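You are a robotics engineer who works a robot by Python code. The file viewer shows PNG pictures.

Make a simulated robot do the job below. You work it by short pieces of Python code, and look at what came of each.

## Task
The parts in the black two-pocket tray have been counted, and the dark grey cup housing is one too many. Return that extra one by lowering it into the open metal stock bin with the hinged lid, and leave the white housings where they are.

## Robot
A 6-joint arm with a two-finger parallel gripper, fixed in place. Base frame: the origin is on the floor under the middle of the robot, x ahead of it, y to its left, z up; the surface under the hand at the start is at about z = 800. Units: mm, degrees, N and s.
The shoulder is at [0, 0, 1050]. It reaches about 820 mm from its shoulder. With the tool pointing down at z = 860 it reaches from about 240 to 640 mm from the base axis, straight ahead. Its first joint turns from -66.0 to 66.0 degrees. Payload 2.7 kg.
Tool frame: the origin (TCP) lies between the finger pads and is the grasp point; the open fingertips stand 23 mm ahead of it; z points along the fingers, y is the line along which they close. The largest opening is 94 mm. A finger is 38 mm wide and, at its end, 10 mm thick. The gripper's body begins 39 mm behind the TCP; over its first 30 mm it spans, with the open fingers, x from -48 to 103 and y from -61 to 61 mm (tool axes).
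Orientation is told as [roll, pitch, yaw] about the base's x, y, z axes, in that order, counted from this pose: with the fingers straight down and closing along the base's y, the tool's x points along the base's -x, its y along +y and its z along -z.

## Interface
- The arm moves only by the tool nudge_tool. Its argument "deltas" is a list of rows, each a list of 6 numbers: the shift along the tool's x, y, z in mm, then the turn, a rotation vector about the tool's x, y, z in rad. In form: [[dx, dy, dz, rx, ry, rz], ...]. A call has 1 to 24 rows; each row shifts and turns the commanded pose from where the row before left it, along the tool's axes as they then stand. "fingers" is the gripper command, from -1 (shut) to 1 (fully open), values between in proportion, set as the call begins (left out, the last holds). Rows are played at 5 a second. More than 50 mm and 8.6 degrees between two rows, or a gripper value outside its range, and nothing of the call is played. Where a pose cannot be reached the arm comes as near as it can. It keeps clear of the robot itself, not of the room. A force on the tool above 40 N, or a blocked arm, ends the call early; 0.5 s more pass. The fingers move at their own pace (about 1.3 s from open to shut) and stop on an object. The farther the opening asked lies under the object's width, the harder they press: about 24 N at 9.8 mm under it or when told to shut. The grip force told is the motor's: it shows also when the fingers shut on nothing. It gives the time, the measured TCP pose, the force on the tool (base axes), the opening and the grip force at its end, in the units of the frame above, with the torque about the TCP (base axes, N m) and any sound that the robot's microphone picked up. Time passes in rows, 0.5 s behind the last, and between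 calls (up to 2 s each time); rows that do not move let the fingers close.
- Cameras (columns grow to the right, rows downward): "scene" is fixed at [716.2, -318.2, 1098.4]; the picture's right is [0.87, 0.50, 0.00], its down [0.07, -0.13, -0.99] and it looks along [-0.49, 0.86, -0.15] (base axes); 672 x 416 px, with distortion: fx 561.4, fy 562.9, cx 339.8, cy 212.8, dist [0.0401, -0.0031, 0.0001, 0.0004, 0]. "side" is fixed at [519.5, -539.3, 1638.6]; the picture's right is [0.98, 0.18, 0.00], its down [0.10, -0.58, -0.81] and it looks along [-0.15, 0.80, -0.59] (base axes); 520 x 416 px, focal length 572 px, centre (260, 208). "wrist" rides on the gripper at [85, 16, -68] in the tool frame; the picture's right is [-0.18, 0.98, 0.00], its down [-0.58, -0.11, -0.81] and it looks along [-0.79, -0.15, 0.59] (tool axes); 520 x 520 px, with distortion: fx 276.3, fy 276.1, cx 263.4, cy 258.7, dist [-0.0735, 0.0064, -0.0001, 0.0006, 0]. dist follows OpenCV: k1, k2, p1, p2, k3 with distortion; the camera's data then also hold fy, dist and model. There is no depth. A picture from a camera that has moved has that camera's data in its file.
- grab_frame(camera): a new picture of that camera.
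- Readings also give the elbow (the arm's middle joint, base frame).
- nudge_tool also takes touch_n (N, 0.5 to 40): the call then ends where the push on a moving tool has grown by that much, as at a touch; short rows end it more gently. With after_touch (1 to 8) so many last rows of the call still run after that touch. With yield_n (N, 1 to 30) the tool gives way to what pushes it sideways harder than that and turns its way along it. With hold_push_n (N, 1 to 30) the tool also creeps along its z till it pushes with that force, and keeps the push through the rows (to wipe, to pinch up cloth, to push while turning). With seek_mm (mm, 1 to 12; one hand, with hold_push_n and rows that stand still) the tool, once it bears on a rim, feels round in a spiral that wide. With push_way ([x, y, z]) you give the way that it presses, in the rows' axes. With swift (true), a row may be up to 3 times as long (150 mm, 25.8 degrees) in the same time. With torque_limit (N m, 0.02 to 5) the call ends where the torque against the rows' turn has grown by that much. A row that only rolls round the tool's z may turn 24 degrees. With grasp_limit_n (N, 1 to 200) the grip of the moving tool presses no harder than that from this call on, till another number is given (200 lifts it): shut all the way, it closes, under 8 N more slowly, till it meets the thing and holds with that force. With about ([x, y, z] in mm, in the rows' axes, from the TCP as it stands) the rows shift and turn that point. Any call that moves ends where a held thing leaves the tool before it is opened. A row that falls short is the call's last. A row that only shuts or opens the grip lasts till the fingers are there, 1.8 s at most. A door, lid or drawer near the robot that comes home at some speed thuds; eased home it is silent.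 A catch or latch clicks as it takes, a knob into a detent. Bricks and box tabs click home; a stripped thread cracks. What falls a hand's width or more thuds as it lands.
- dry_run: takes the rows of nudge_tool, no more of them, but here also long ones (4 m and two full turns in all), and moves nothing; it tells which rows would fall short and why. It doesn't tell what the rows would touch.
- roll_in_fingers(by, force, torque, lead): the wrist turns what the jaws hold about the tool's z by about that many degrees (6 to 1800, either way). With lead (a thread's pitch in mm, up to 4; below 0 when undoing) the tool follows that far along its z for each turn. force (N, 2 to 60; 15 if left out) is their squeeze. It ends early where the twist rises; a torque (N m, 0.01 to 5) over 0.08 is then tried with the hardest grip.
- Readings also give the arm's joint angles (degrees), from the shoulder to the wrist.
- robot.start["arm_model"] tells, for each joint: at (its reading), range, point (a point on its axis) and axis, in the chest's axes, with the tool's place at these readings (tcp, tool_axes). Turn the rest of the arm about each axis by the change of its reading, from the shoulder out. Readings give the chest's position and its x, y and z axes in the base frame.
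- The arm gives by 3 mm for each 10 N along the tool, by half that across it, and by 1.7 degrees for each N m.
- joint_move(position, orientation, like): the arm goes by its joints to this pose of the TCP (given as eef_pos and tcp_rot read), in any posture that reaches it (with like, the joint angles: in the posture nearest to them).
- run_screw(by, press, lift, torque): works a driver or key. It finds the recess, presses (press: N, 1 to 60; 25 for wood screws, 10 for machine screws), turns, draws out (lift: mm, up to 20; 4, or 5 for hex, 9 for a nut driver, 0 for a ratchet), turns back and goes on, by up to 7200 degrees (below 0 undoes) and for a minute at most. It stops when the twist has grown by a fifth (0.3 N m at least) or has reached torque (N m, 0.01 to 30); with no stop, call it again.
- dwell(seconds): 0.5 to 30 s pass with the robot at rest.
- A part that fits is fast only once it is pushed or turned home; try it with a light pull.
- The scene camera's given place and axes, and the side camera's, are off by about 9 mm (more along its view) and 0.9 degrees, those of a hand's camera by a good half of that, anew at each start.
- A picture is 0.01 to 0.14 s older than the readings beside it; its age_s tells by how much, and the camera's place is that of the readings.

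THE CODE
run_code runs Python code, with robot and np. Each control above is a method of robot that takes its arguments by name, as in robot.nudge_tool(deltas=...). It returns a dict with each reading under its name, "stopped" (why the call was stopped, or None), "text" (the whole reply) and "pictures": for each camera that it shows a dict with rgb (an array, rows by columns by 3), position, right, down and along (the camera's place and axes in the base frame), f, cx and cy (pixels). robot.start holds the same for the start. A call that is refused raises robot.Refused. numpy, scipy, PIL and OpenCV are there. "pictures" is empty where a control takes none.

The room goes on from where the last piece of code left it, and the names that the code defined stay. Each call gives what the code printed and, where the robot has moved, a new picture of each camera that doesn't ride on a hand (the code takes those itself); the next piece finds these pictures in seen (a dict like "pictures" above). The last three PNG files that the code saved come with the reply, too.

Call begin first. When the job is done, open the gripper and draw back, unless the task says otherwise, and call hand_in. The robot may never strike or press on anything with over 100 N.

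Request:
begin()

```text
The code runs in /workdir/runs/start0.
time: 0.0
eef_pos: [263.8, 331.1, 1067.9]
tcp_rot: [-0.1, 0.1, 0.0]
wrist_force: [-0.5, 0.1, 0.8]
wrist_torque: [-0.01, 0.03, -0.01]
gripper_width: 94.0
grip_force: 0.1
joint angles: [-58.1, 16.7, 0.0, 98.0, 0.0, 65.4, 58.1]
elbow: [62.7, 101.3, 1347.8]
chest position: [0.4, -0.4, 1050.3]
chest axes: [[1.0, 0.0, 0.0], [0.0, 1.0, 0.0], [0.0, 0.0, 1.0]]
at 0 s; pictures: scene, side
```

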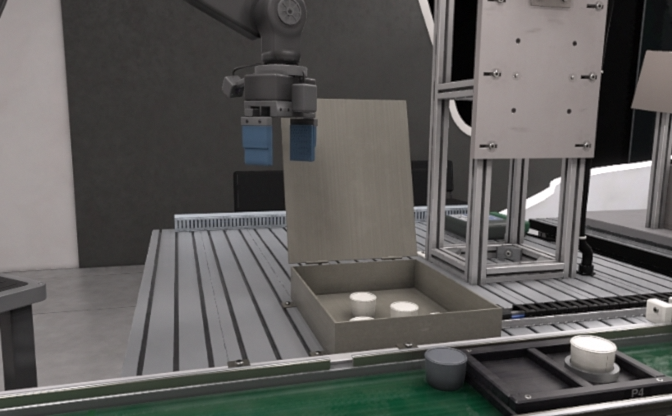

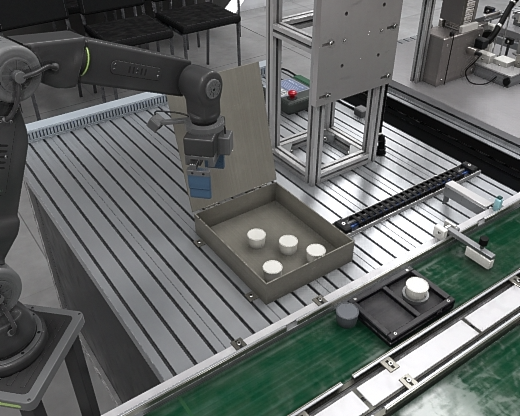

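```python
from PIL import Image
import cv2, json
print({k:(v if k not in('pictures',) else list(v.keys())) for k,v in robot.start.items()})
def save(p,name,box=None,s=1):
    im=Image.fromarray(p['rgb'] if isinstance(p,dict) else p)
    if box: im=im.crop(box)
    if s!=1: im=im.resize((int(im.width*s),int(im.height*s)),Image.LANCZOS)
    im.save(name)
P=robot.start['pictures']
save(P['scene'],'a.png',(400,300,672,416),4)
save(P['side'],'b.png',(180,170,480,370),4)
w=robot.grab_frame(camera='wrist')
print(w.keys()); 
pw=w['pictures']['wrist']
print({k:v for k,v in pw.items() if k!='rgb'})
save(pw,'c.png',None,2)
```

```text
{'stopped': None, 'text': 'time: 0.0\neef_pos: [263.8, 331.1, 1067.9]\ntcp_rot: [-0.1, 0.1, 0.0]\nwrist_force: [-0.5, 0.1, 0.8]\nwrist_torque: [-0.01, 0.03, -0.01]\ngripper_width: 94.0\ngrip_force: 0.1\njoint angles: [-58.1, 16.7, 0.0, 98.0, 0.0, 65.4, 58.1]\nelbow: [62.7, 101.3, 1347.8]\nchest position: [0.4, -0.4, 1050.3]\nchest axes: [[1.0, 0.0, 0.0], [0.0, 1.0, 0.0], [0.0, 0.0, 1.0]]', 'time': 0.0, 'eef_pos': [263.8, 331.1, 1067.9], 'tcp_rot': [-0.1, 0.1, 0.0], 'wrist_force': [-0.5, 0.1, 0.8], 'wrist_torque': [-0.01, 0.03, -0.01], 'gripper_width': 94.0, 'grip_force': 0.1, 'joint angles': [-58.1, 16.7, 0.0, 98.0, 0.0, 65.4, 58.1], 'elbow': [62.7, 101.3, 1347.8], 'chest position': [0.4, -0.4, 1050.3], 'chest axes': [[1.0, 0.0, 0.0], [0.0, 1.0, 0.0], [0.0, 0.0, 1.0]], 'pictures': ['scene', 'wrist', 'side'], 'arm_model': {'at': [-58.14, 16.69, 0.0, 98.01, 0.03, 65.41, 58.13], 'range': [[-64.0, 64.0], [-84.0, 118.0], [0.0, 0.0], [2.0, 147.0], [-164.0, 164.0], [-115.0, 115.0], [-172.0, 172.0]], 'point': [[0.0, 0.0, -117.0], [0.0, 0.0, 0.0], [14.6, 23.4, 92.0], [62.8, 101.0, 298.4], [118.1, 190.1, 281.3], [263.7, 332.3, 190.3], [263.6, 332.2, 125.3]], 'axis':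 [[0.0, 0.0, -1.0], [-0.8494, 0.5278, 0.0], [0.0, 0.0, 0.0], [-0.8494, 0.5278, 0.0], [0.4795, 0.7717, -0.4178], [-0.8493, 0.5279, 0.0004], [-0.0013, -0.0013, -1.0]], 'slides': [False, False, False, False, False, False, False], 'tcp': [263.5, 332.1, 18.3], 'tool_axes': [[-1.0, -0.0001, 0.0013], [-0.0001, 1.0, -0.0013], [-0.0013, -0.0013, -1.0]]}}
dict_keys(['stopped', 'text', 'taken', 'pictures'])
{'position': array([ 179. ,  349.6, 1136.6]), 'right': array([ 0.1828,  0.9831, -0.0025]), 'down': array([ 0.5825, -0.1062,  0.8059]), 'along': array([ 0.7921, -0.1488, -0.592 ]), 'f': 276.3, 'cx': 263.4, 'cy': 258.7, 'fy': 276.1, 'dist': array([-0.0735,  0.0064, -0.0001,  0.0006,  0.    ]), 'model': 'radial', 'age_s': 0.048}
at 0 s; pictures: a.png, b.png, c.png
```

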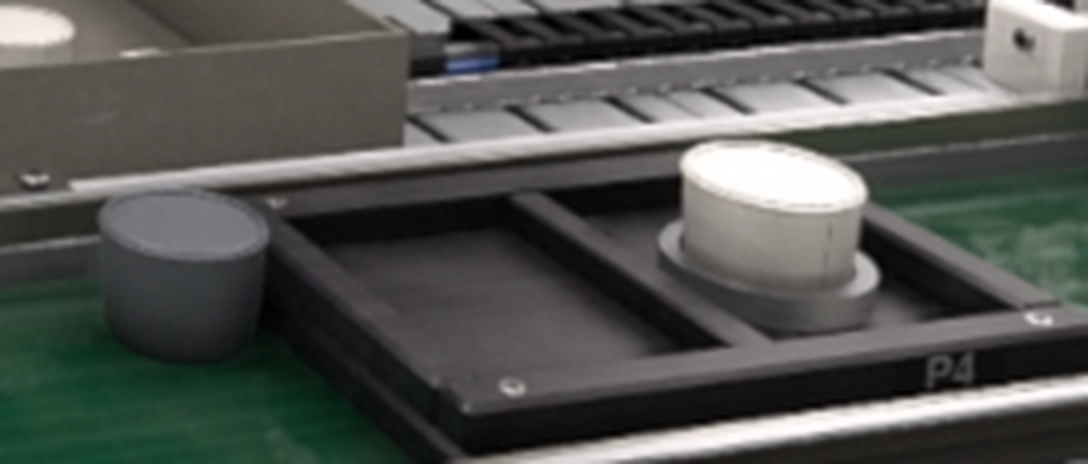

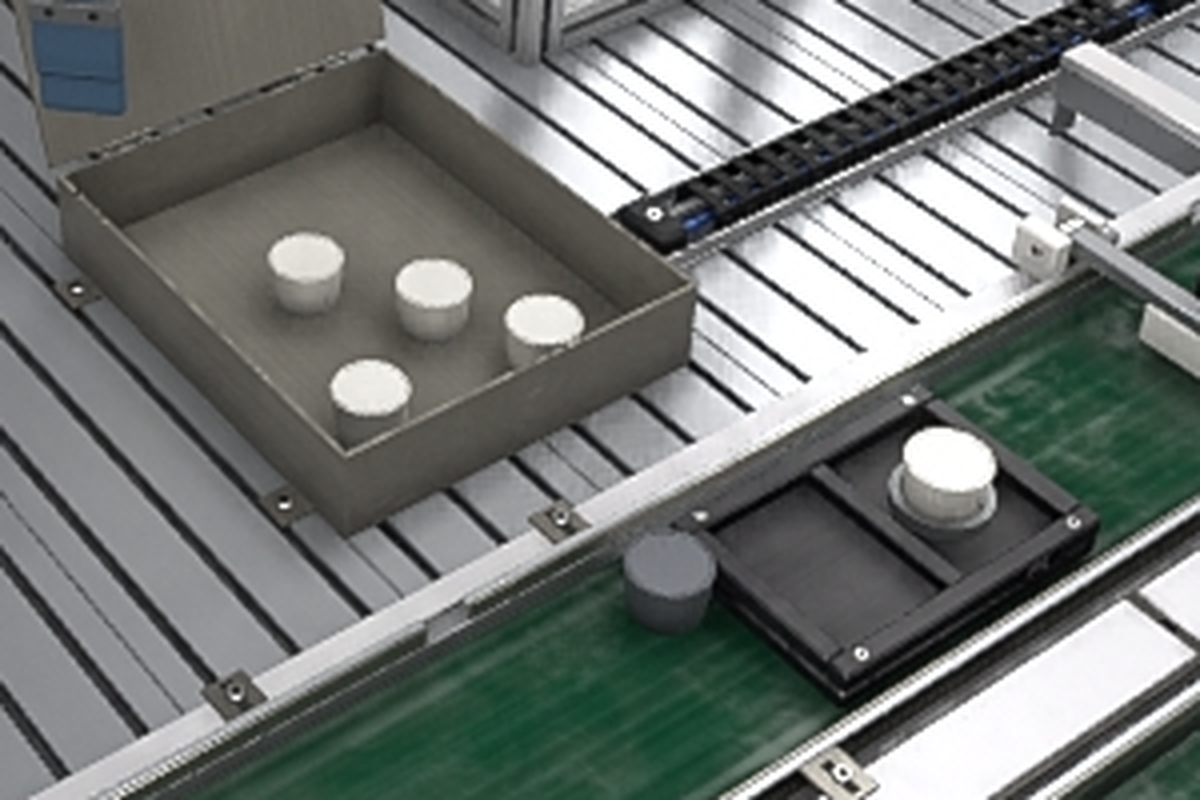

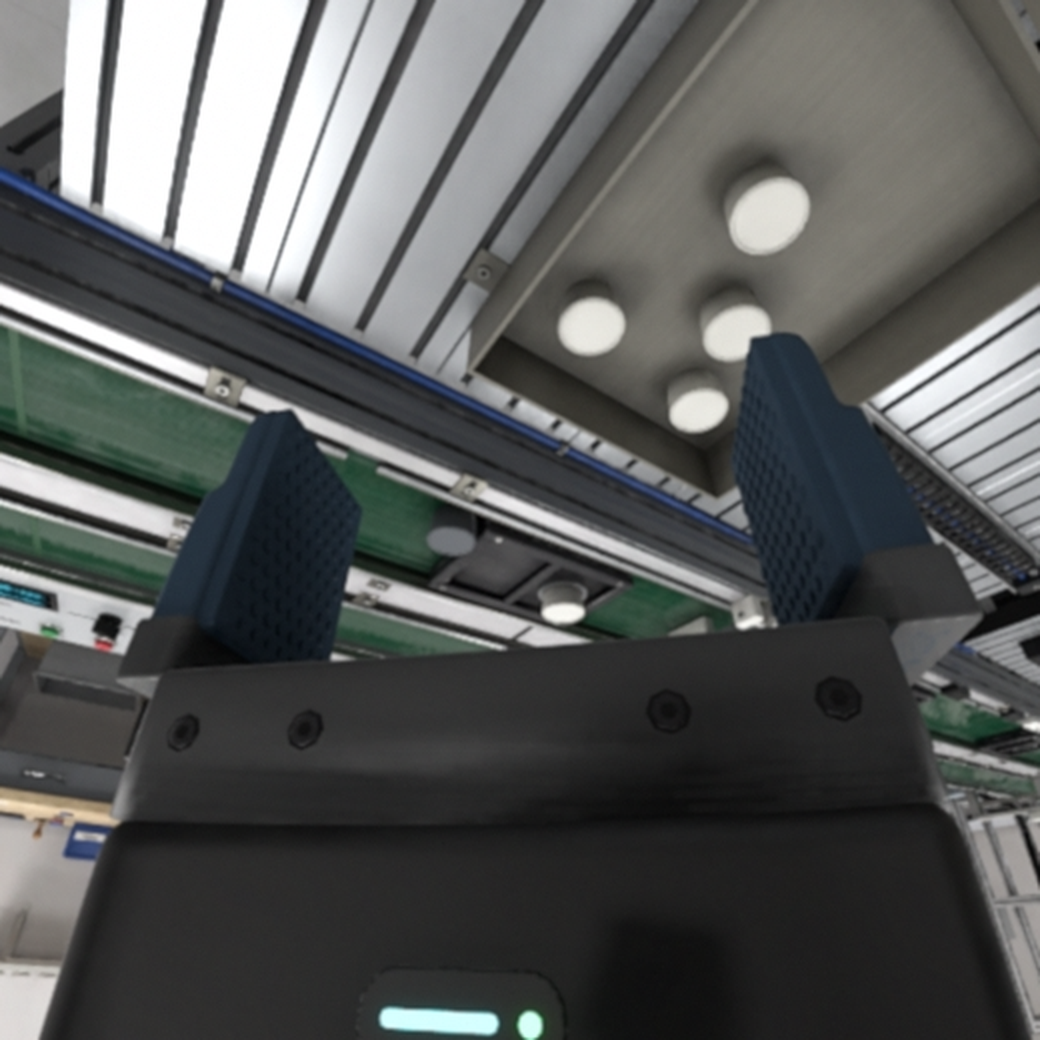

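```python
from scipy.spatial.transform import Rotation as Rot
def K(p): return np.array([[p['f'],0,p['cx']],[0,p.get('fy',p['f']),p['cy']],[0,0,1.]])
def D(p): return np.array(p.get('dist',np.zeros(5)),float)
def RC(p): return np.array([p['right'],p['down'],p['along']],float)
def ray(p,u,v):
    x=cv2.undistortPointsIter(np.array([[[u,v]]],float),K(p),D(p),None,None,(3,100,1e-9))[0,0]
    d=RC(p).T@np.array([x[0],x[1],1]); return np.array(p['position'],float),d/np.linalg.norm(d)
def proj(p,X):
    X=np.atleast_2d(np.array(X,float)); c=(X-p['position'])@RC(p).T
    return cv2.projectPoints(c,np.zeros(3),np.zeros(3),K(p),D(p))[0][:,0]
def tri(*obs):
    A=np.zeros((3,3));b=np.zeros(3);rs=[]
    for p,u,v in obs:
        o,d=ray(p,u,v);M=np.eye(3)-np.outer(d,d);A+=M;b+=M@o;rs.append((o,M))
    X=np.linalg.solve(A,b);return X.round(1),[round(float(np.linalg.norm(M@(X-o))),1) for o,M in rs]
def onz(p,u,v,z):
    o,d=ray(p,u,v);return (o+d*(z-o[2])/d[2]).round(1)
sc,sd,w0=P['scene'],P['side'],pw
def S(u,v): return (sc,400+u/4-.5,300+v/4-.5)
def Sd(u,v): return (sd,180+u/4-.5,170+v/4-.5)
def W(u,v,p=w0): return (p,u/2-.5,v/2-.5)
print('grey top',tri(S(184,223),Sd(669,563),W(451,541)))
print('white top',tri(S(773,176),Sd(949,457),W(562,612)))
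print('w1',tri((sc,363,297),Sd(306,256),W(768,214)))
print('w2',tri((sc,404,306),Sd(434,283),W(737,331)))
print('w3',tri(Sd(544,319),W(698,410)))
print('w4',tri(Sd(371,386),W(592,325)))
print('bin corner FL',tri((sc,334,323),Sd(346,455),W(472,370)))
print('bin corner FR',tri((sc,501,307),Sd(695,283),W(717,495)))
print('bin corner BL',tri((sc,291,265),Sd(62,180)))
print('bin corner BR',tri((sc,415,258),Sd(385,48)))
print('tray screws',tri(S(277,203),Sd(701,515),W(498,540)),tri(S(511,386),Sd(861,653)),tri(S(1038,318),Sd(1073,522)))
print('lid top',tri((sc,406,99),(sd,258,63)))
```

```text
grey top (array([542.3, 213.3, 875. ]), [6.3, 1.8, 4.5])
white top (array([668.3, 292.1, 886.8]), [5.6, 3.2, 2.7])
w1 (array([328. , 446.8, 841. ]), [6.4, 3.3, 3.2])
w2 (array([401.2, 438.1, 839.9]), [6.0, 3.4, 2.9])
w3 (array([467.4, 419.5, 840.6]), [0.1, 0.1])
w4 (array([384.1, 350.6, 839.5]), [0.6, 0.6])
bin corner FL (array([381.4, 271.2, 862. ]), [9.4, 2.6, 6.9])
bin corner FR (array([542.6, 435. , 861.6]), [4.0, 3.8, 0.2])
bin corner BL (array([189.2, 445.6, 875. ]), [4.0, 4.0])
bin corner BR (array([343.8, 618. , 870.4]), [5.0, 5.0])
tray screws (array([555.1, 251.1, 870.2]), [6.6, 2.5, 4.2]) (array([627.6, 184.5, 862.7]), [3.9, 3.9]) (array([728.1, 289.4, 860.2]), [3.2, 3.2])
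lid top (array([ 295.8,  665. , 1153.9]), [0.1, 0.1])
at 0 s; pictures: none, as the robot has not moved
```

```python
R0=np.diag([-1.,1,-1])
def Rm(rpy): return Rot.from_euler('xyz',rpy,degrees=True).as_matrix()@R0
st={'pos':np.array(robot.start['eef_pos']),'rot':np.array(robot.start['tcp_rot'])}
def upd(r):
    st['pos']=np.array(r['eef_pos']);st['rot']=np.array(r['tcp_rot']);st['r']=r
    print({k:r.get(k) for k in('time','stopped','eef_pos','tcp_rot','wrist_force','wrist_torque','gripper_width','grip_force','joint angles')})
    return r
def rows_to(pos,rpy,step=25,astep=5):
    p0=st['pos'];Ra=Rm(st['rot']);Rb=Rm(rpy);dp=np.array(pos,float)-p0
    rv=Rot.from_matrix(Ra.T@Rb).as_rotvec()
    n=int(max(1,np.ceil(np.linalg.norm(dp)/step),np.ceil(np.degrees(np.linalg.norm(rv))/astep)))
    rows=[];R=Ra
    for i in range(n):
        rows.append([float(x) for x in list(R.T@dp/n)+list(rv/n)]);R=R@Rot.from_rotvec(rv/n).as_matrix()
    return rows
def go(pos,rpy,step=25,astep=5,**kw):
    rows=rows_to(pos,rpy,step,astep);assert len(rows)<=24,len(rows)
    return upd(robot.nudge_tool(deltas=rows,**kw))
def wr(name=None,s=2):
    p=robot.grab_frame(camera='wrist')['pictures']['wrist']
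    if name: save(p,name,None,s)
    return p
print(robot.dry_run(deltas=rows_to([530,200,1000],[0,0,45]))['text'])
r=go([530,200,1030],[0,0,45])
w1=wr('a.png')
```

```text
every row is in reach
{'time': 3.0, 'stopped': None, 'eef_pos': [530.2, 198.5, 1029.8], 'tcp_rot': [0.1, 0.1, 45.1], 'wrist_force': [-0.2, 0.2, -0.4], 'wrist_torque': [-0.02, -0.01, 0.02], 'gripper_width': 94.0, 'grip_force': 0.0, 'joint angles': [-25.5, 45.7, 0.0, 58.6, 0.1, 75.9, -19.6]}
at 3 s; pictures: scene, side, a.png
```

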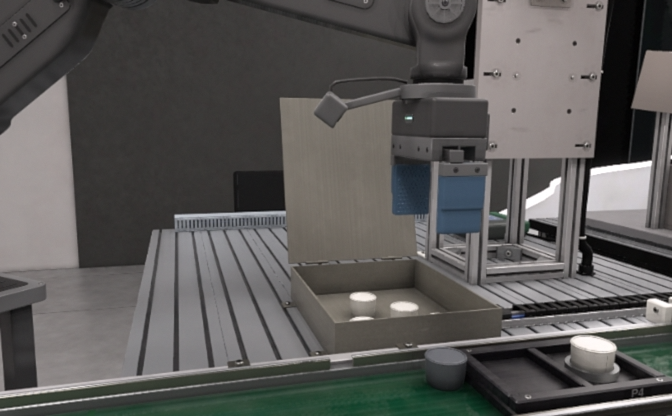

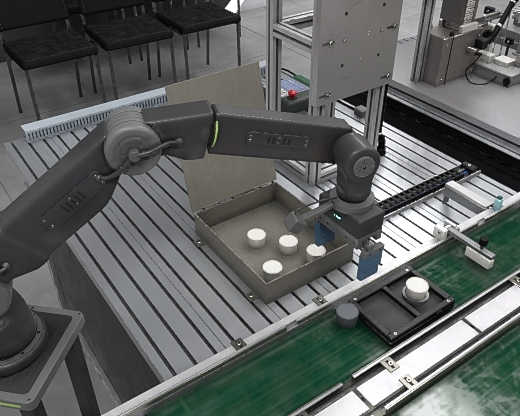

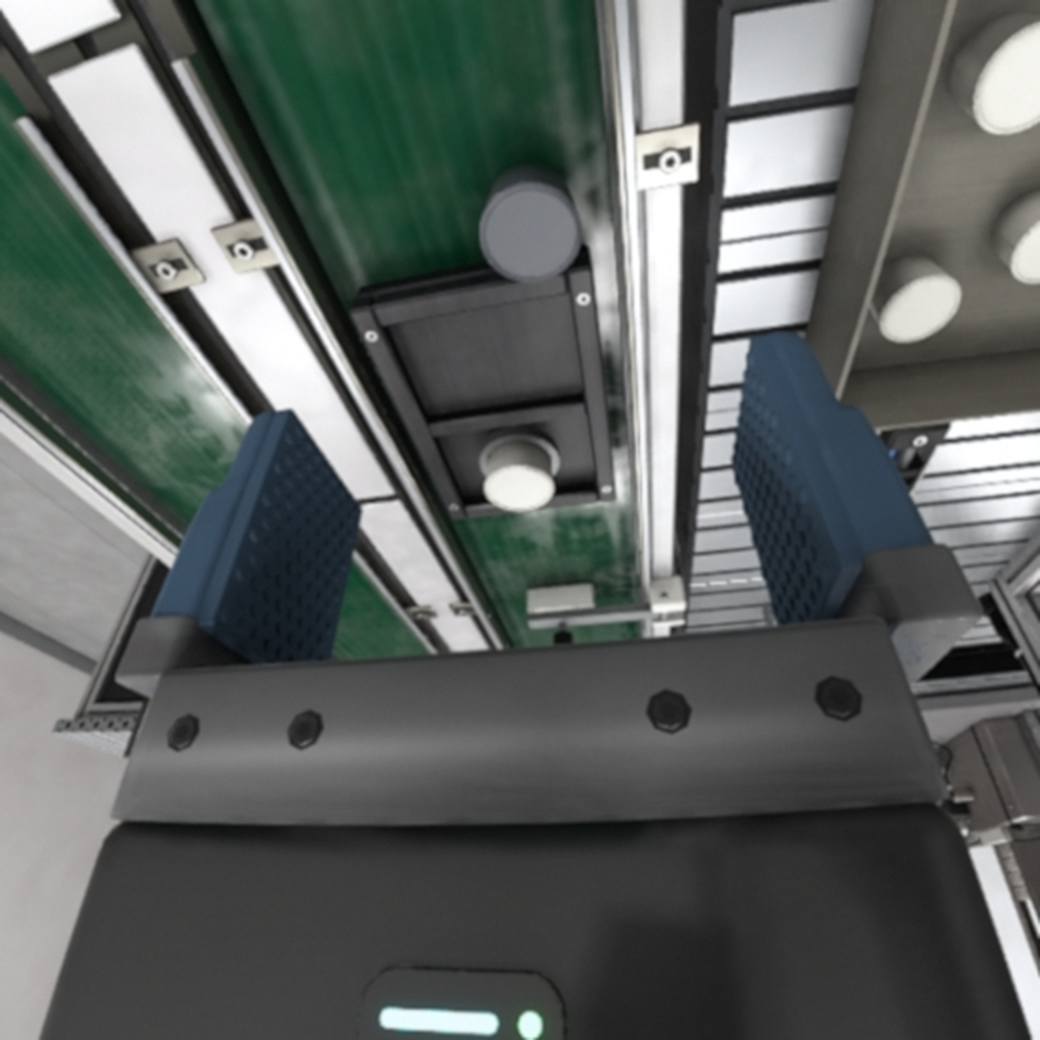

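```python
print(tri(W(530,231,w1),W(451,541),Sd(669,563)))
r=go([565,235,960],[0,0,45])
w2=wr('a.png')
r=go([510,180,950],[0,0,45])
w3=wr('b.png')
```

```text
(array([545.9, 213.3, 877.3]), [2.6, 1.6, 2.6])
{'time': 4.2, 'stopped': None, 'eef_pos': [563.0, 237.6, 960.1], 'tcp_rot': [0.0, -0.2, 44.9], 'wrist_force': [0.9, -0.2, 0.2], 'wrist_torque': [0.04, 0.01, 0.02], 'gripper_width': 94.0, 'grip_force': 0.1, 'joint angles': [-27.5, 60.5, 0.0, 43.7, 0.0, 75.7, -17.5]}
{'time': 5.4, 'stopped': None, 'eef_pos': [512.1, 179.2, 951.0], 'tcp_rot': [0.0, -0.1, 45.0], 'wrist_force': [0.5, 0.0, 0.4], 'wrist_torque': [0.01, -0.03, 0.01], 'gripper_width': 94.0, 'grip_force': 0.1, 'joint angles': [-24.4, 45.3, 0.0, 74.0, 0.0, 60.7, -20.6]}
at 5 s; pictures: scene, side, a.png, b.png
```

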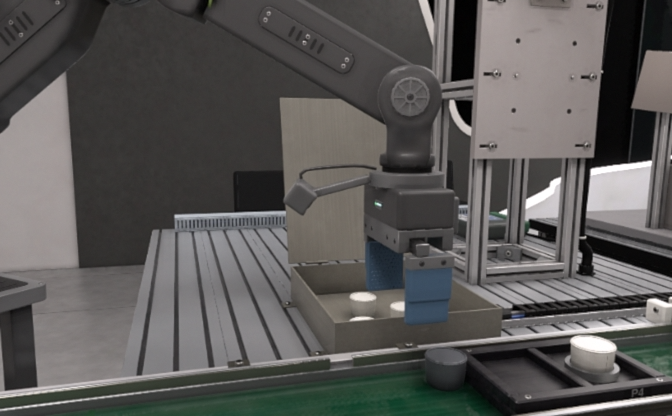

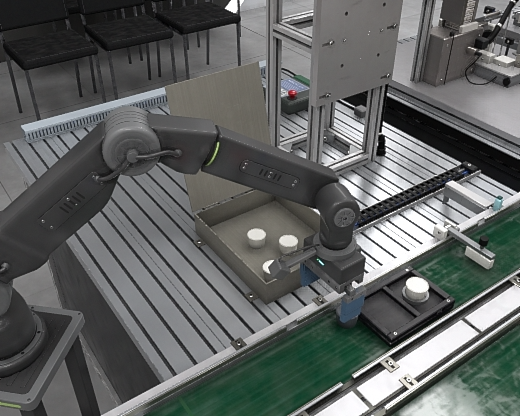

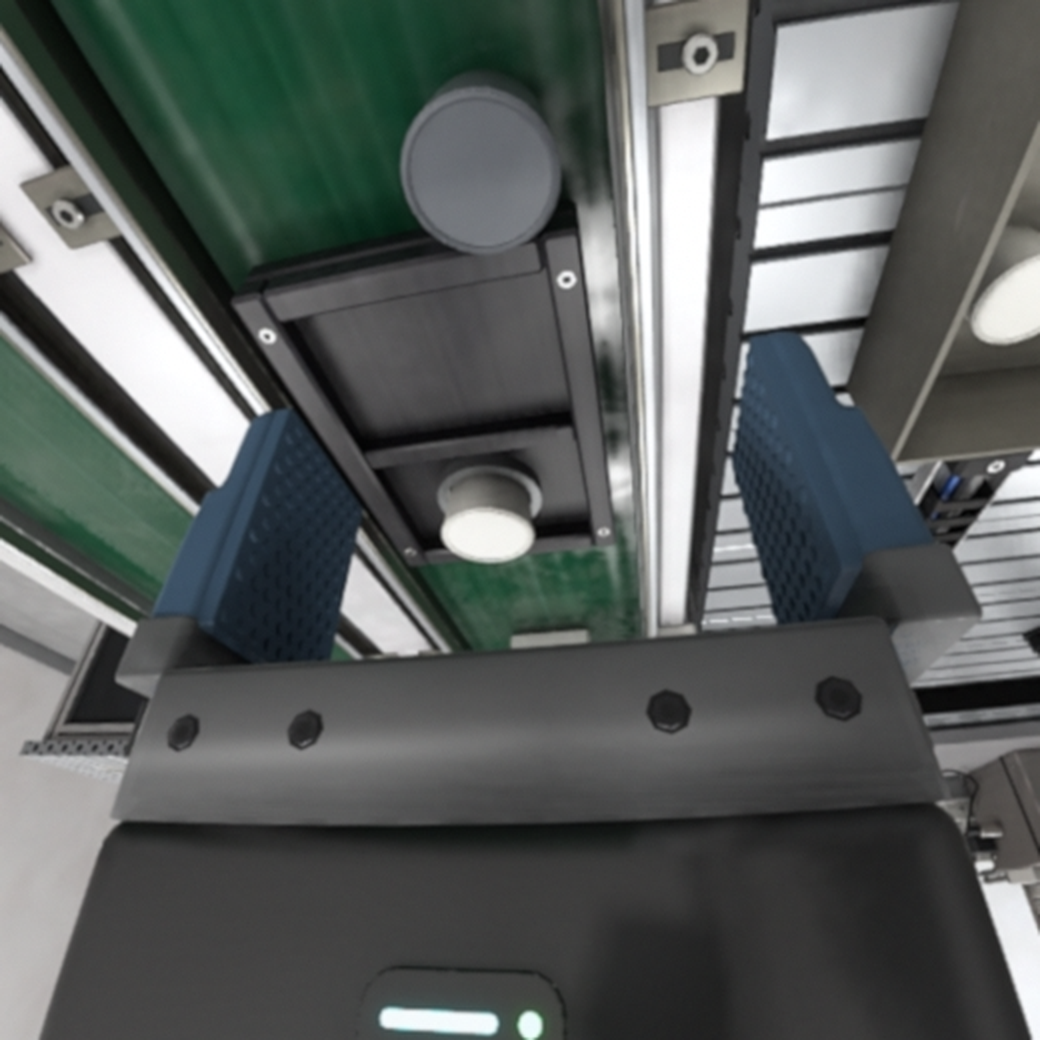

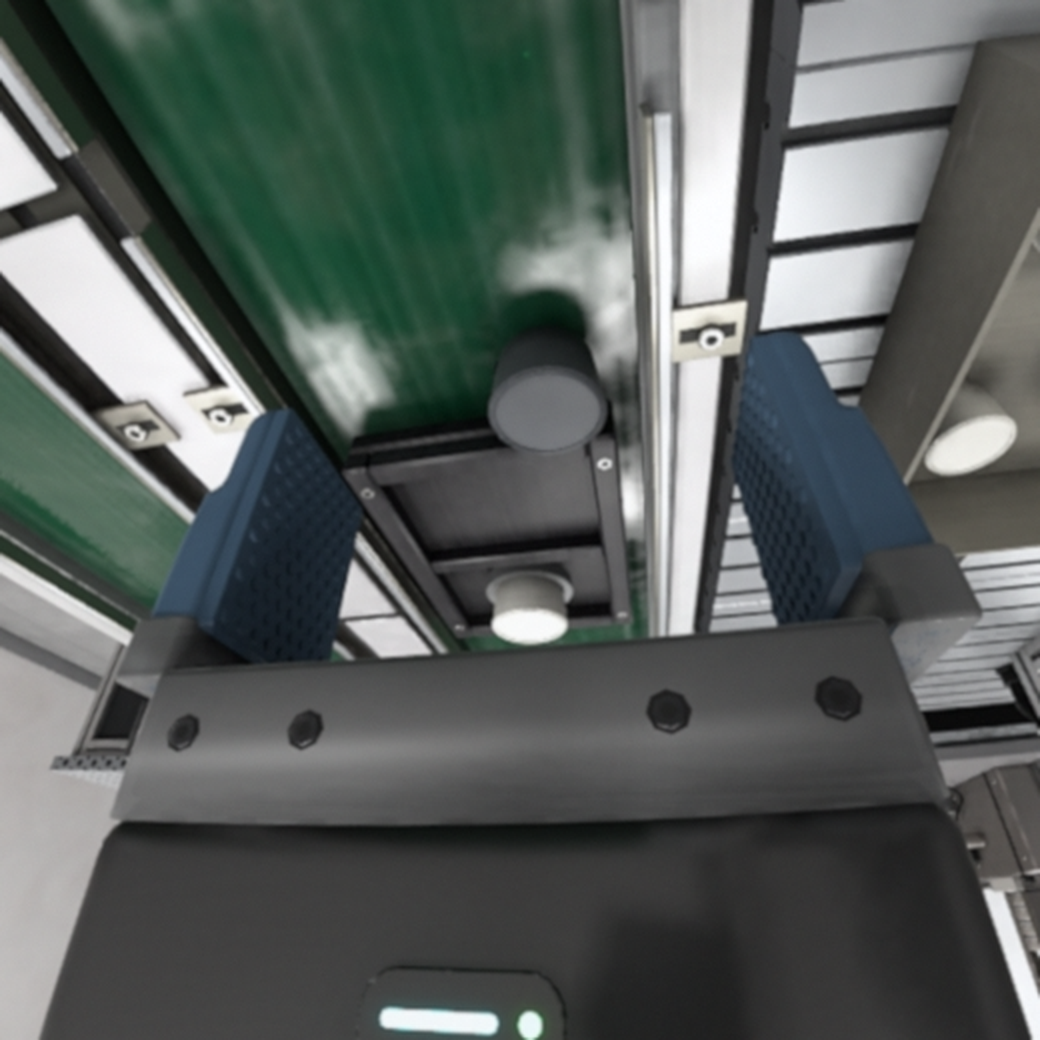

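```python
F={
'cup':[W(451,541),W(530,231,w1),W(481,169,w2),W(547,408,w3)],
'screwTR':[W(498,540),W(583,299,w1),W(567,279,w2),W(604,464,w3)],
'screwTL':[W(371,336,w1),W(267,336,w2),W(367,493,w3)],
'screwFR':[W(606,489,w1),W(603,532,w2),W(622,614,w3)],
'bolt':[W(466,490),W(670,161,w1),W(701,53,w2),W(711,340,w3)],
'boltL':[W(242,251,w1),W(67,213,w2),W(220,417,w3)],
'white':[W(562,612),W(519,488,w1),W(487,535,w2),W(529,625,w3)],
'w3':[W(698,410),W(920,309,w1),W(970,445,w3)],
'railend':[W(378,470),W(660,113,w3)],
}
for k,v in F.items(): print(k,tri(*v))
c=tri(*F['cup'])[0]
for p,pts in((w2,[(401,168),(560,170),(478,85),(486,253)]),(w3,[(489,410),(606,406),(547,365),(548,452)])):
    q=np.array([onz(*W(u,v,p),c[2]) for u,v in pts]);print(q,np.linalg.norm(q[0]-q[1]),np.linalg.norm(q[2]-q[3]),q.mean(0))
save(w3,'a.png',(210,120,390,260),6)
save(w2,'b.png',(180,10,380,160),5)
```

```text
cup (array([549.8, 212.5, 872.6]), [1.8, 0.9, 0.6, 2.1])
screwTR (array([563.6, 251.3, 868.3]), [0.6, 1.3, 0.2, 1.3])
screwTL (array([641.3, 179. , 863.5]), [1.1, 0.7, 0.5])
screwFR (array([668.8, 357.2, 861.9]), [0.7, 0.4, 0.2])
bolt (array([498.5, 242.2, 865. ]), [1.8, 1.7, 0.6, 0.6])
boltL (array([632.2, 113.1, 860.7]), [1.1, 0.7, 0.5])
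white (array([676.5, 291.6, 885.1]), [0.6, 1.4, 0.2, 1.3])
w3 (array([474.4, 421.6, 833.5]), [0.3, 1.3, 1.1])
railend (array([461.4, 181.8, 864.8]), [1.0, 1.0])
[[560.5 194.8 872.6]
 [537.9 229.3 872.6]
 [533.3 201.9 872.6]
 [568.2 225.2 872.6]] 41.24330248658564 41.96307901000599 [549.975 212.8   872.6  ]
[[560.1 194.1 872.6]
 [535.4 226.9 872.6]
 [532.7 199.4 872.6]
 [565.9 224.  872.6]] 41.06007793465574 41.32069699315338 [548.525 211.1   872.6  ]
at 5 s; pictures: a.png, b.png
```

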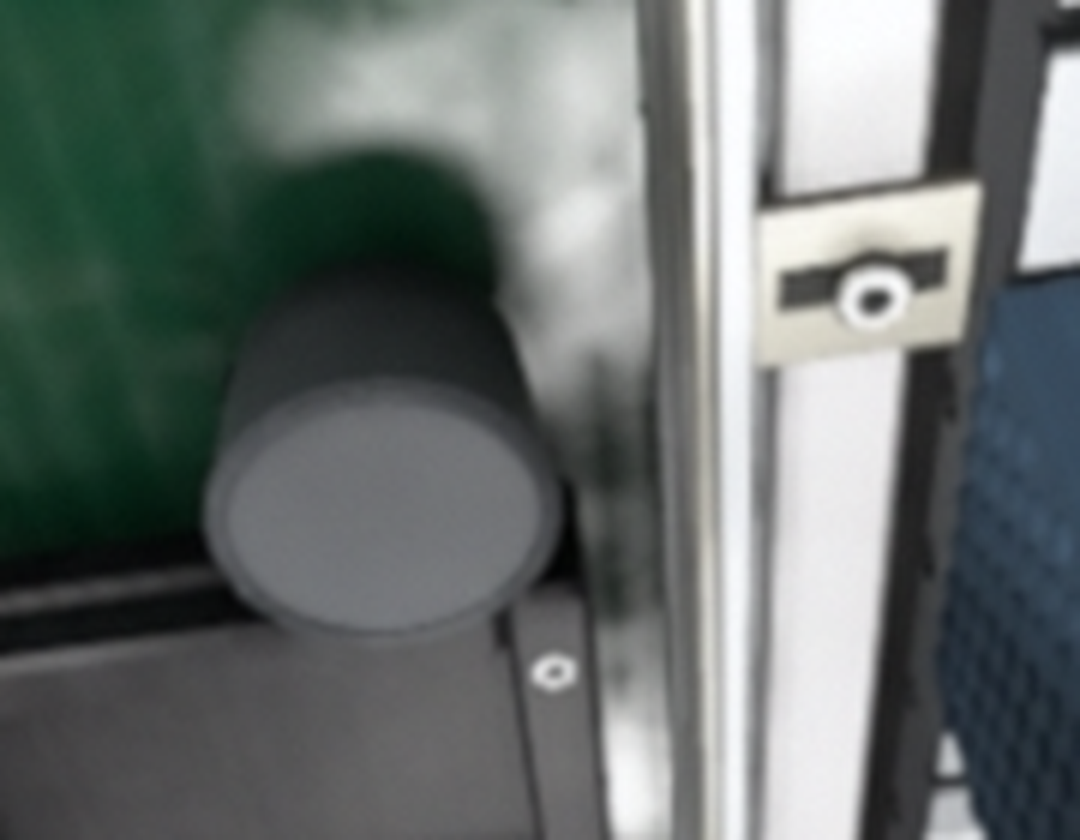

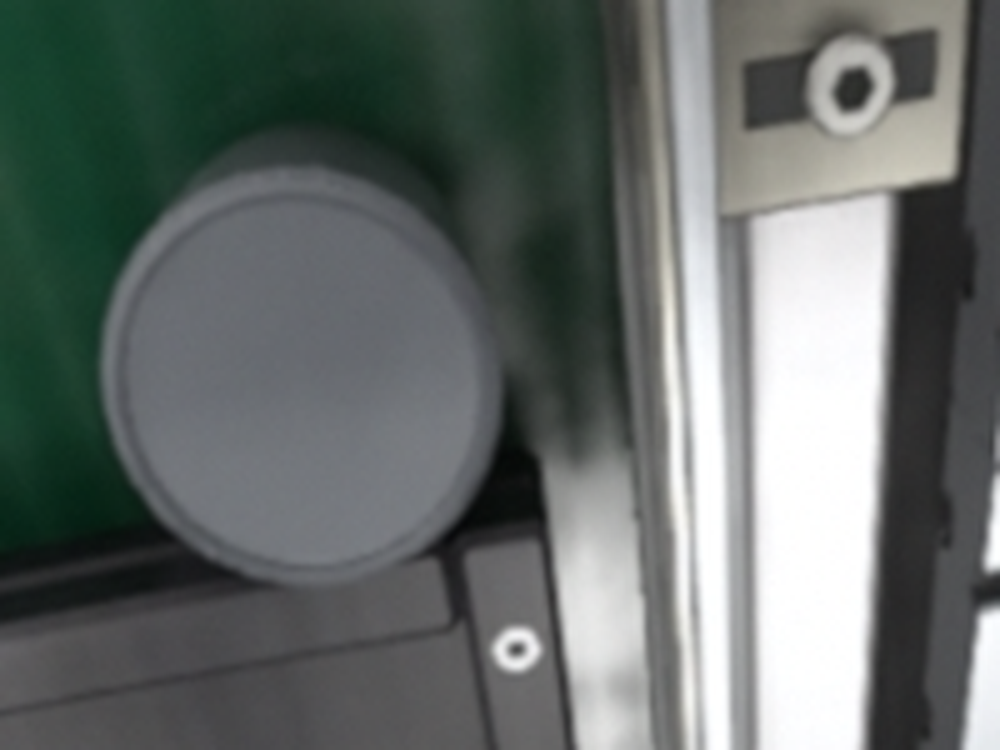

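```python
from scipy.optimize import least_squares
F['cup']+= [S(184,223),Sd(669,563)]
F['screwTR']+= [S(277,203),Sd(701,515)]
F['screwTL']+= [S(511,386),Sd(861,653)]
F['screwFR']+= [Sd(908,400)]
F['white']+= [S(773,176),Sd(949,457)]
F['bolt']+= [S(35,179),Sd(561,516)]
F['boltL']+= [Sd(841,772)]
F['w3']+=[Sd(544,319)]
F['w1']=[(sc,363,297),Sd(306,256),W(768,214)]
F['w2']=[(sc,404,306),Sd(434,283),W(737,331)]
F['w4']=[Sd(371,386),W(592,325)]
F['screwFL']=[S(1038,318),Sd(1073,522),W(454,508,w1),W(410,552,w2),W(460,628,w3)]
F['bolt2']=[(sc,240,362),Sd(235,691),W(224,389)]
F['binbolt']=[Sd(284,504),W(484,273)]
def cid(p): return 0 if p is sc else 1 if p is sd else 2
def adj(p,x):
    q=dict(p);R=RC(p);q['position']=np.array(p['position'])+R.T@x[:3]
    R2=Rot.from_rotvec(np.radians(x[3:])).as_matrix()@R;q['right'],q['down'],q['along']=R2;return q
names=list(F)
X0=np.array([tri(*F[k])[0] for k in names])
def res(x):
    C=x[:18].reshape(3,6);X=x[18:].reshape(-1,3);o=[]
    for k,Xk in zip(names,X):
        for p,u,v in F[k]: o+=list((proj(adj(p,C[cid(p)]),Xk)[0]-[u,v])/0.7)
    o+=list((C/np.array([[6,6,9,.6,.6,.6]]*2+[[3,3,4,.35,.35,.35]])).ravel())
    return np.array(o)
sol=least_squares(res,np.r_[np.zeros(18),X0.ravel()],loss='soft_l1')
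C=sol.x[:18].reshape(3,6);X=dict(zip(names,sol.x[18:].reshape(-1,3)))
print(C.round(2),np.sqrt(np.mean(sol.fun**2)))
for k in names: print(k,X[k].round(1))
def A(p): return adj(p,C[cid(p)])
ea=np.array([1,1,0])/2**.5;eb=np.array([-1,1,0])/2**.5
def topmap(p,cen,z,half,s,grid=10):
    n=int(2*half*s);g=(np.arange(n)-n/2)/s
    aa,bb=np.meshgrid(g,-g)
    Q=np.array([cen[0],cen[1],z])+aa[...,None]*ea+bb[...,None]*eb
    uv=proj(p,Q.reshape(-1,3)).reshape(n,n,2).astype(np.float32)
    im=cv2.remap(np.ascontiguousarray(p['rgb']),uv[...,0],uv[...,1],cv2.INTER_CUBIC)
    for t in np.arange(-half,half+1,grid):
        for t2 in np.arange(-half,half+1,grid):
            cv2.circle(im,(int(n/2+t*s),int(n/2+t2*s)),3 if t==0 and t2==0 else 1,(255,0,0),-1)
    return im
save(np.hstack([topmap(A(w2),X['cup'],863,60,6),topmap(A(w3),X['cup'],863,60,6)]),'a.png')
save(np.hstack([topmap(A(w2),X['cup'],X['cup'][2],60,6),topmap(A(w3),X['cup'],X['cup'][2],60,6)]),'b.png')
```

```text
[[ 4.54 -3.7  -0.13  0.98 -0.32  0.45]
 [ 3.28  1.08 -8.95  0.41  0.06 -0.01]
 [ 0.81 -3.45 -2.34 -0.54  0.37  0.32]] 0.6578526938495057
cup [547.2 209.6 866.1]
screwTR [561.5 249.5 861. ]
screwTL [636.  174.6 862.4]
screwFR [661.  349.2 861.2]
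bolt [495.4 240.8 857.3]
boltL [627.4 108.9 859.6]
white [675.9 289.8 878.7]
w3 [470.8 421.3 825.2]
railend [457.1 179.  858.6]
w1 [330.7 452.9 824.5]
w2 [405.4 442.8 825.2]
w4 [385.5 350.3 824.8]
screwFL [735.2 275.4 861.9]
bolt2 [365.5 108.5 857. ]
binbolt [352.6 284.9 796.8]
at 5 s; pictures: a.png, b.png
```

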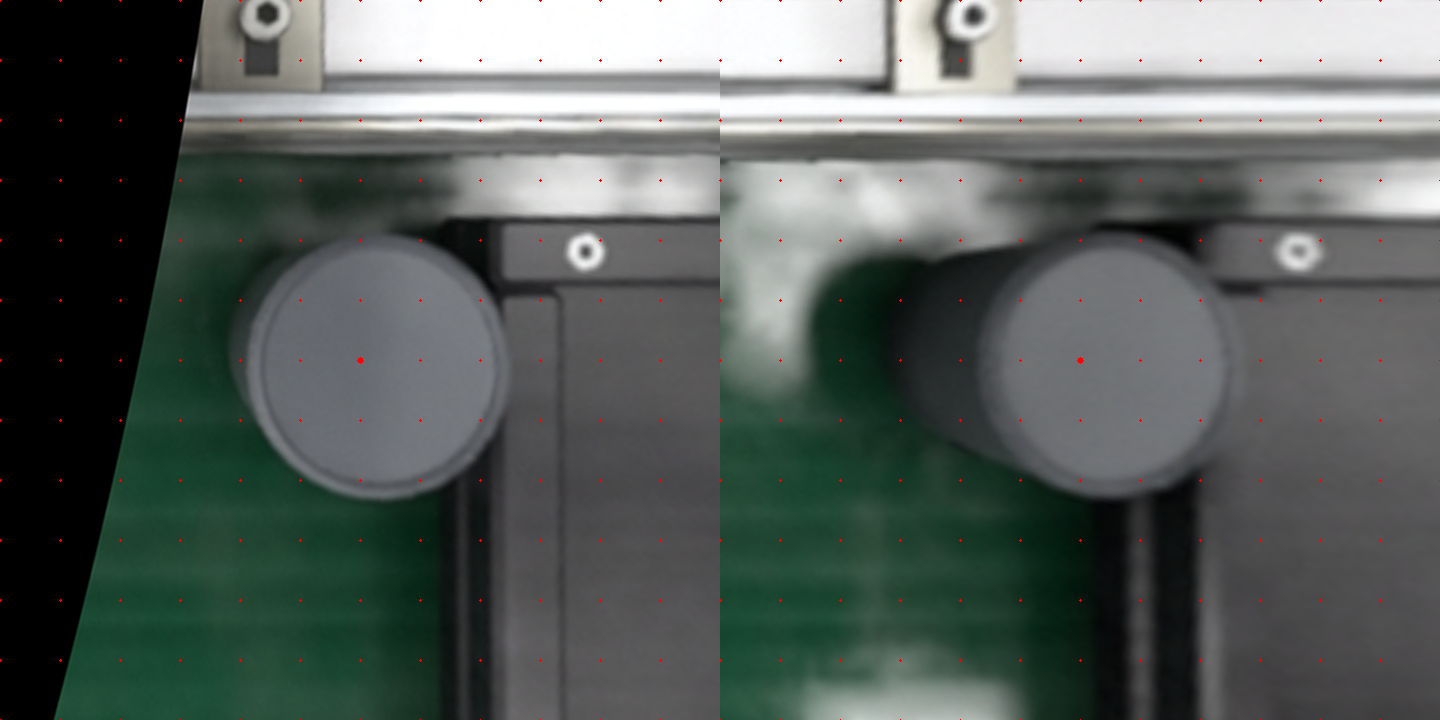

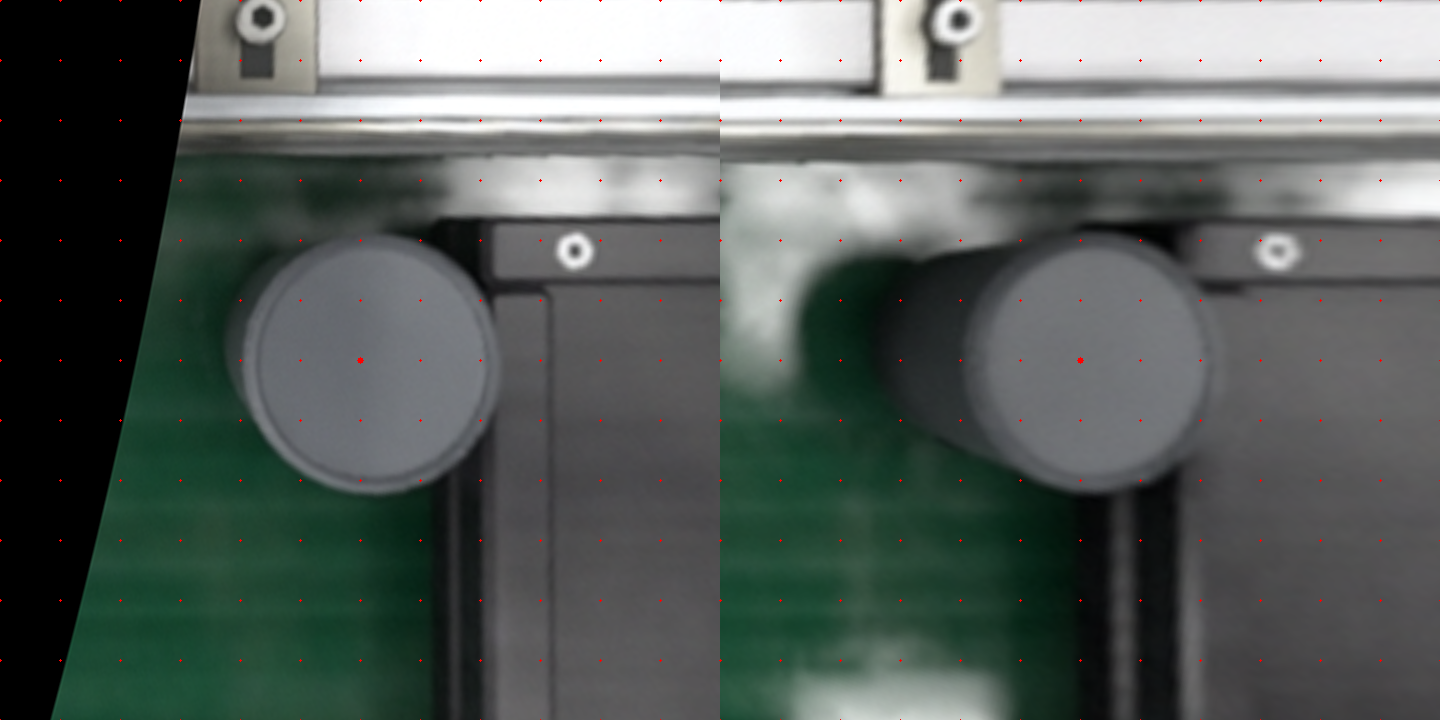

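```python
cup=X['cup']+2*ea-.6*eb
def fv(w): return w/47-1
g=cup-4*ea
print(g)
r=go([g[0],g[1],935],[0,0,45],step=12,fingers=fv(52))
r=go([g[0],g[1],902],[0,0,45],step=6,touch_n=5)
r=upd(robot.dwell(seconds=0.5))
w4=wr('a.png')
s4=robot.grab_frame(camera='scene')['pictures']['scene']
save(s4,'b.png',(380,240,540,416),6)
d4=robot.grab_frame(camera='side')['pictures']['side']
save(d4,'c.png',(300,240,420,350),8)
```

```text
[546.16160565 207.72153634 866.11813162]
{'time': 6.7, 'stopped': None, 'eef_pos': [544.8, 208.8, 934.3], 'tcp_rot': [0.0, 0.1, 45.0], 'wrist_force': [0.6, -0.7, -0.6], 'wrist_torque': [0.01, 0.0, 0.0], 'gripper_width': 52.1, 'grip_force': 0.0, 'joint angles': [-25.6, 55.1, 0.0, 58.8, 0.0, 66.3, -19.3]}
{'time': 8.5, 'stopped': None, 'eef_pos': [547.4, 206.4, 903.2], 'tcp_rot': [-0.1, 0.1, 45.0], 'wrist_force': [-0.2, 0.6, -0.9], 'wrist_torque': [0.0, -0.03, 0.02], 'gripper_width': 52.1, 'grip_force': 0.0, 'joint angles': [-25.5, 57.9, 0.0, 59.3, 0.0, 62.8, -19.5]}
{'time': 9.0, 'stopped': None, 'eef_pos': [547.5, 206.5, 903.1], 'tcp_rot': [-0.1, 0.1, 45.0], 'wrist_force': [0.7, -0.8, 0.1], 'wrist_torque': [0.0, -0.04, 0.02], 'gripper_width': 52.1, 'grip_force': 0.0, 'joint angles': [-25.5, 58.0, 0.0, 59.3, 0.0, 62.8, -19.5]}
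at 9 s; pictures: scene, side, a.png, b.png, c.png
```

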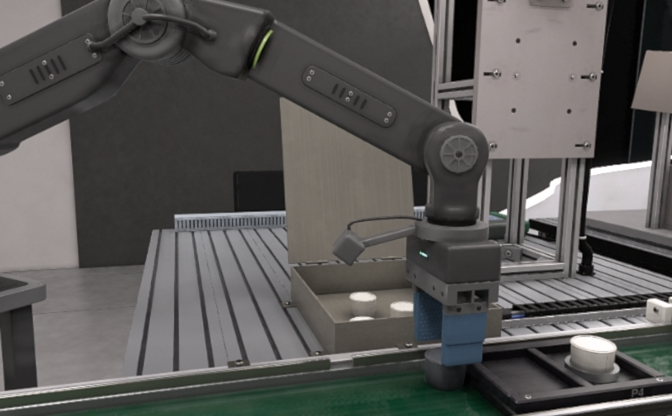

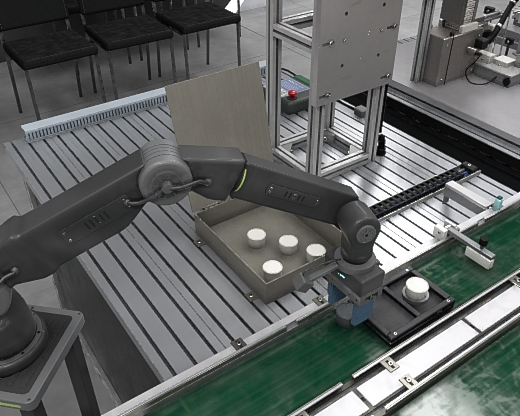

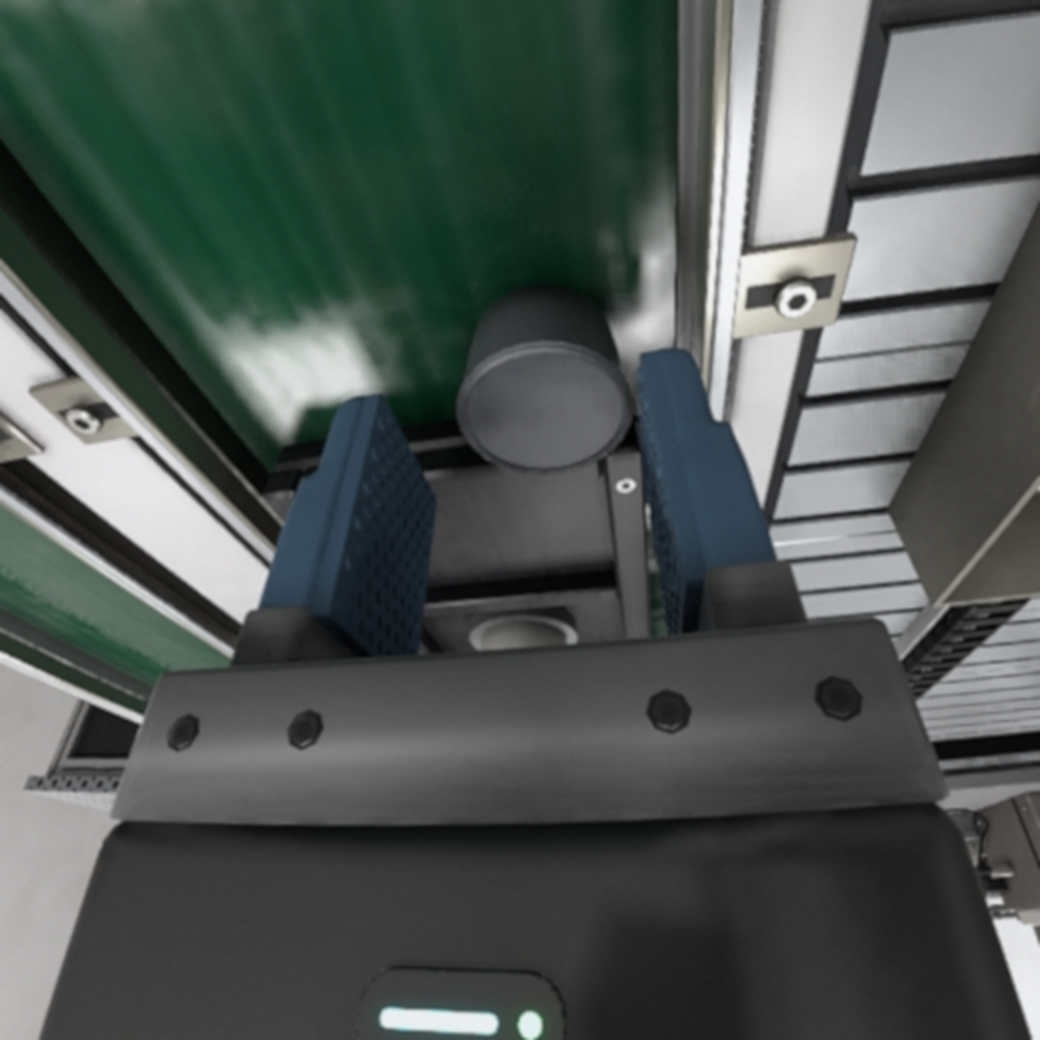

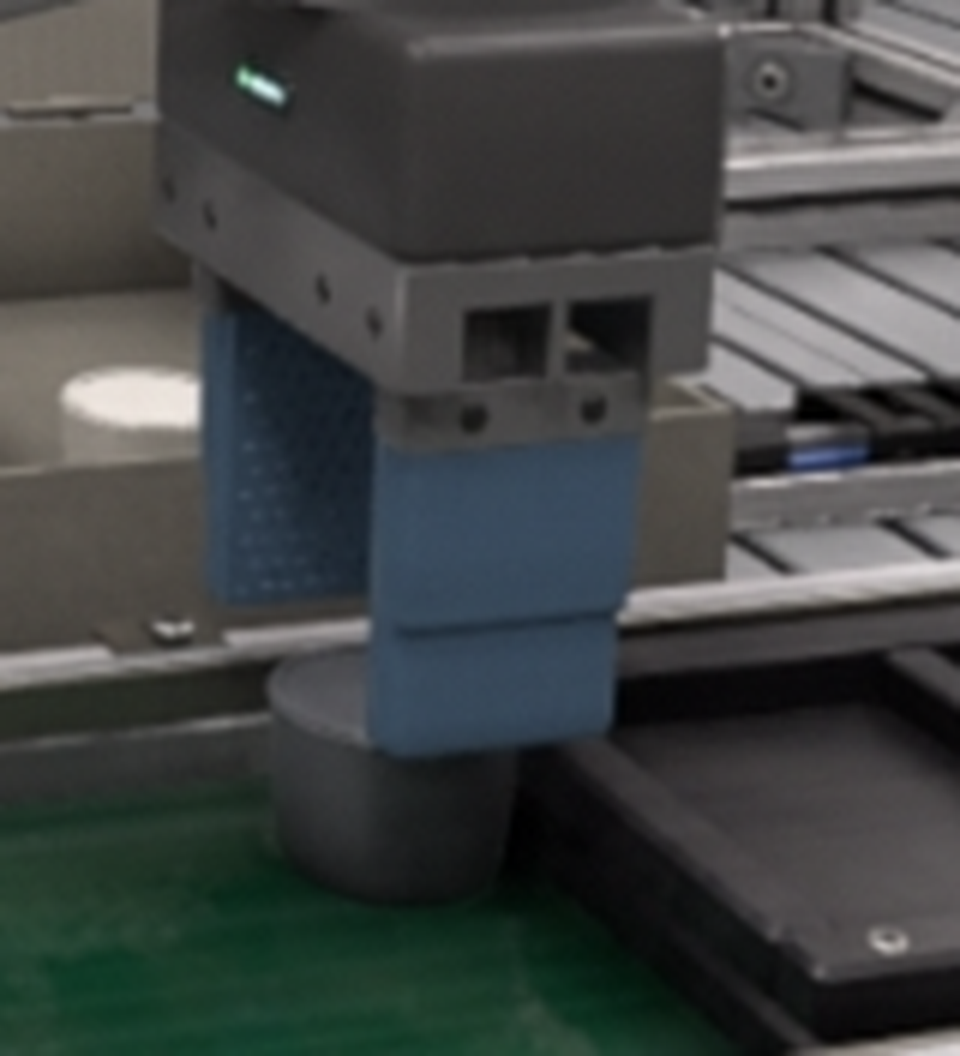

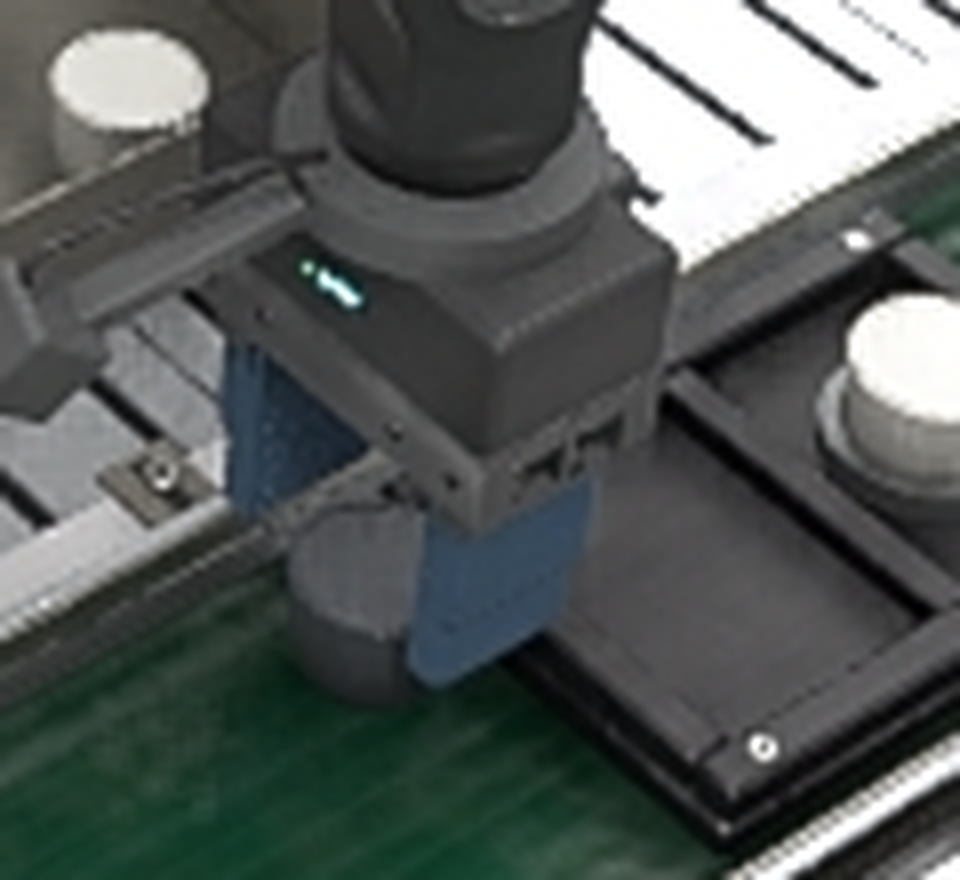

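```python
def overlay(p,polys,box,s):
    im=np.array(Image.fromarray(p['rgb']).crop(box).resize(((box[2]-box[0])*s,(box[3]-box[1])*s),Image.LANCZOS))
    for pts,col in polys:
        uv=(proj(p,pts)+.5-box[:2])*s
        cv2.polylines(im,[np.round(uv).astype(np.int32)],True,col,1,cv2.LINE_AA)
    return im
def circ(c,r,z): t=np.linspace(0,2*np.pi,48);return np.c_[c[0]+r*np.cos(t),c[1]+r*np.sin(t),np.full(48,z)]
def fing(wd):
    R=Rm(st['rot']);o=[]
    for sg in(1,-1):
        q=np.array([[19,sg*wd/2,23],[-19,sg*wd/2,23],[-19,sg*(wd/2+10),23],[19,sg*(wd/2+10),23]])
        o.append((st['pos']+q@R.T,(255,255,0)))
    return o
pol=fing(52.1)+[(circ(cup,21.3,866.3),(255,0,0)),(circ(cup,19.5,837),(0,255,255))]
save(overlay(adj(w4,C[2]),pol,(140,120,400,300),4),'a.png')
save(overlay(adj(s4,C[0]),pol,(400,300,510,400),8),'b.png')
save(overlay(adj(d4,C[1]),pol,(315,280,395,340),10),'c.png')
```

```text
at 9 s; pictures: a.png, b.png, c.png
```

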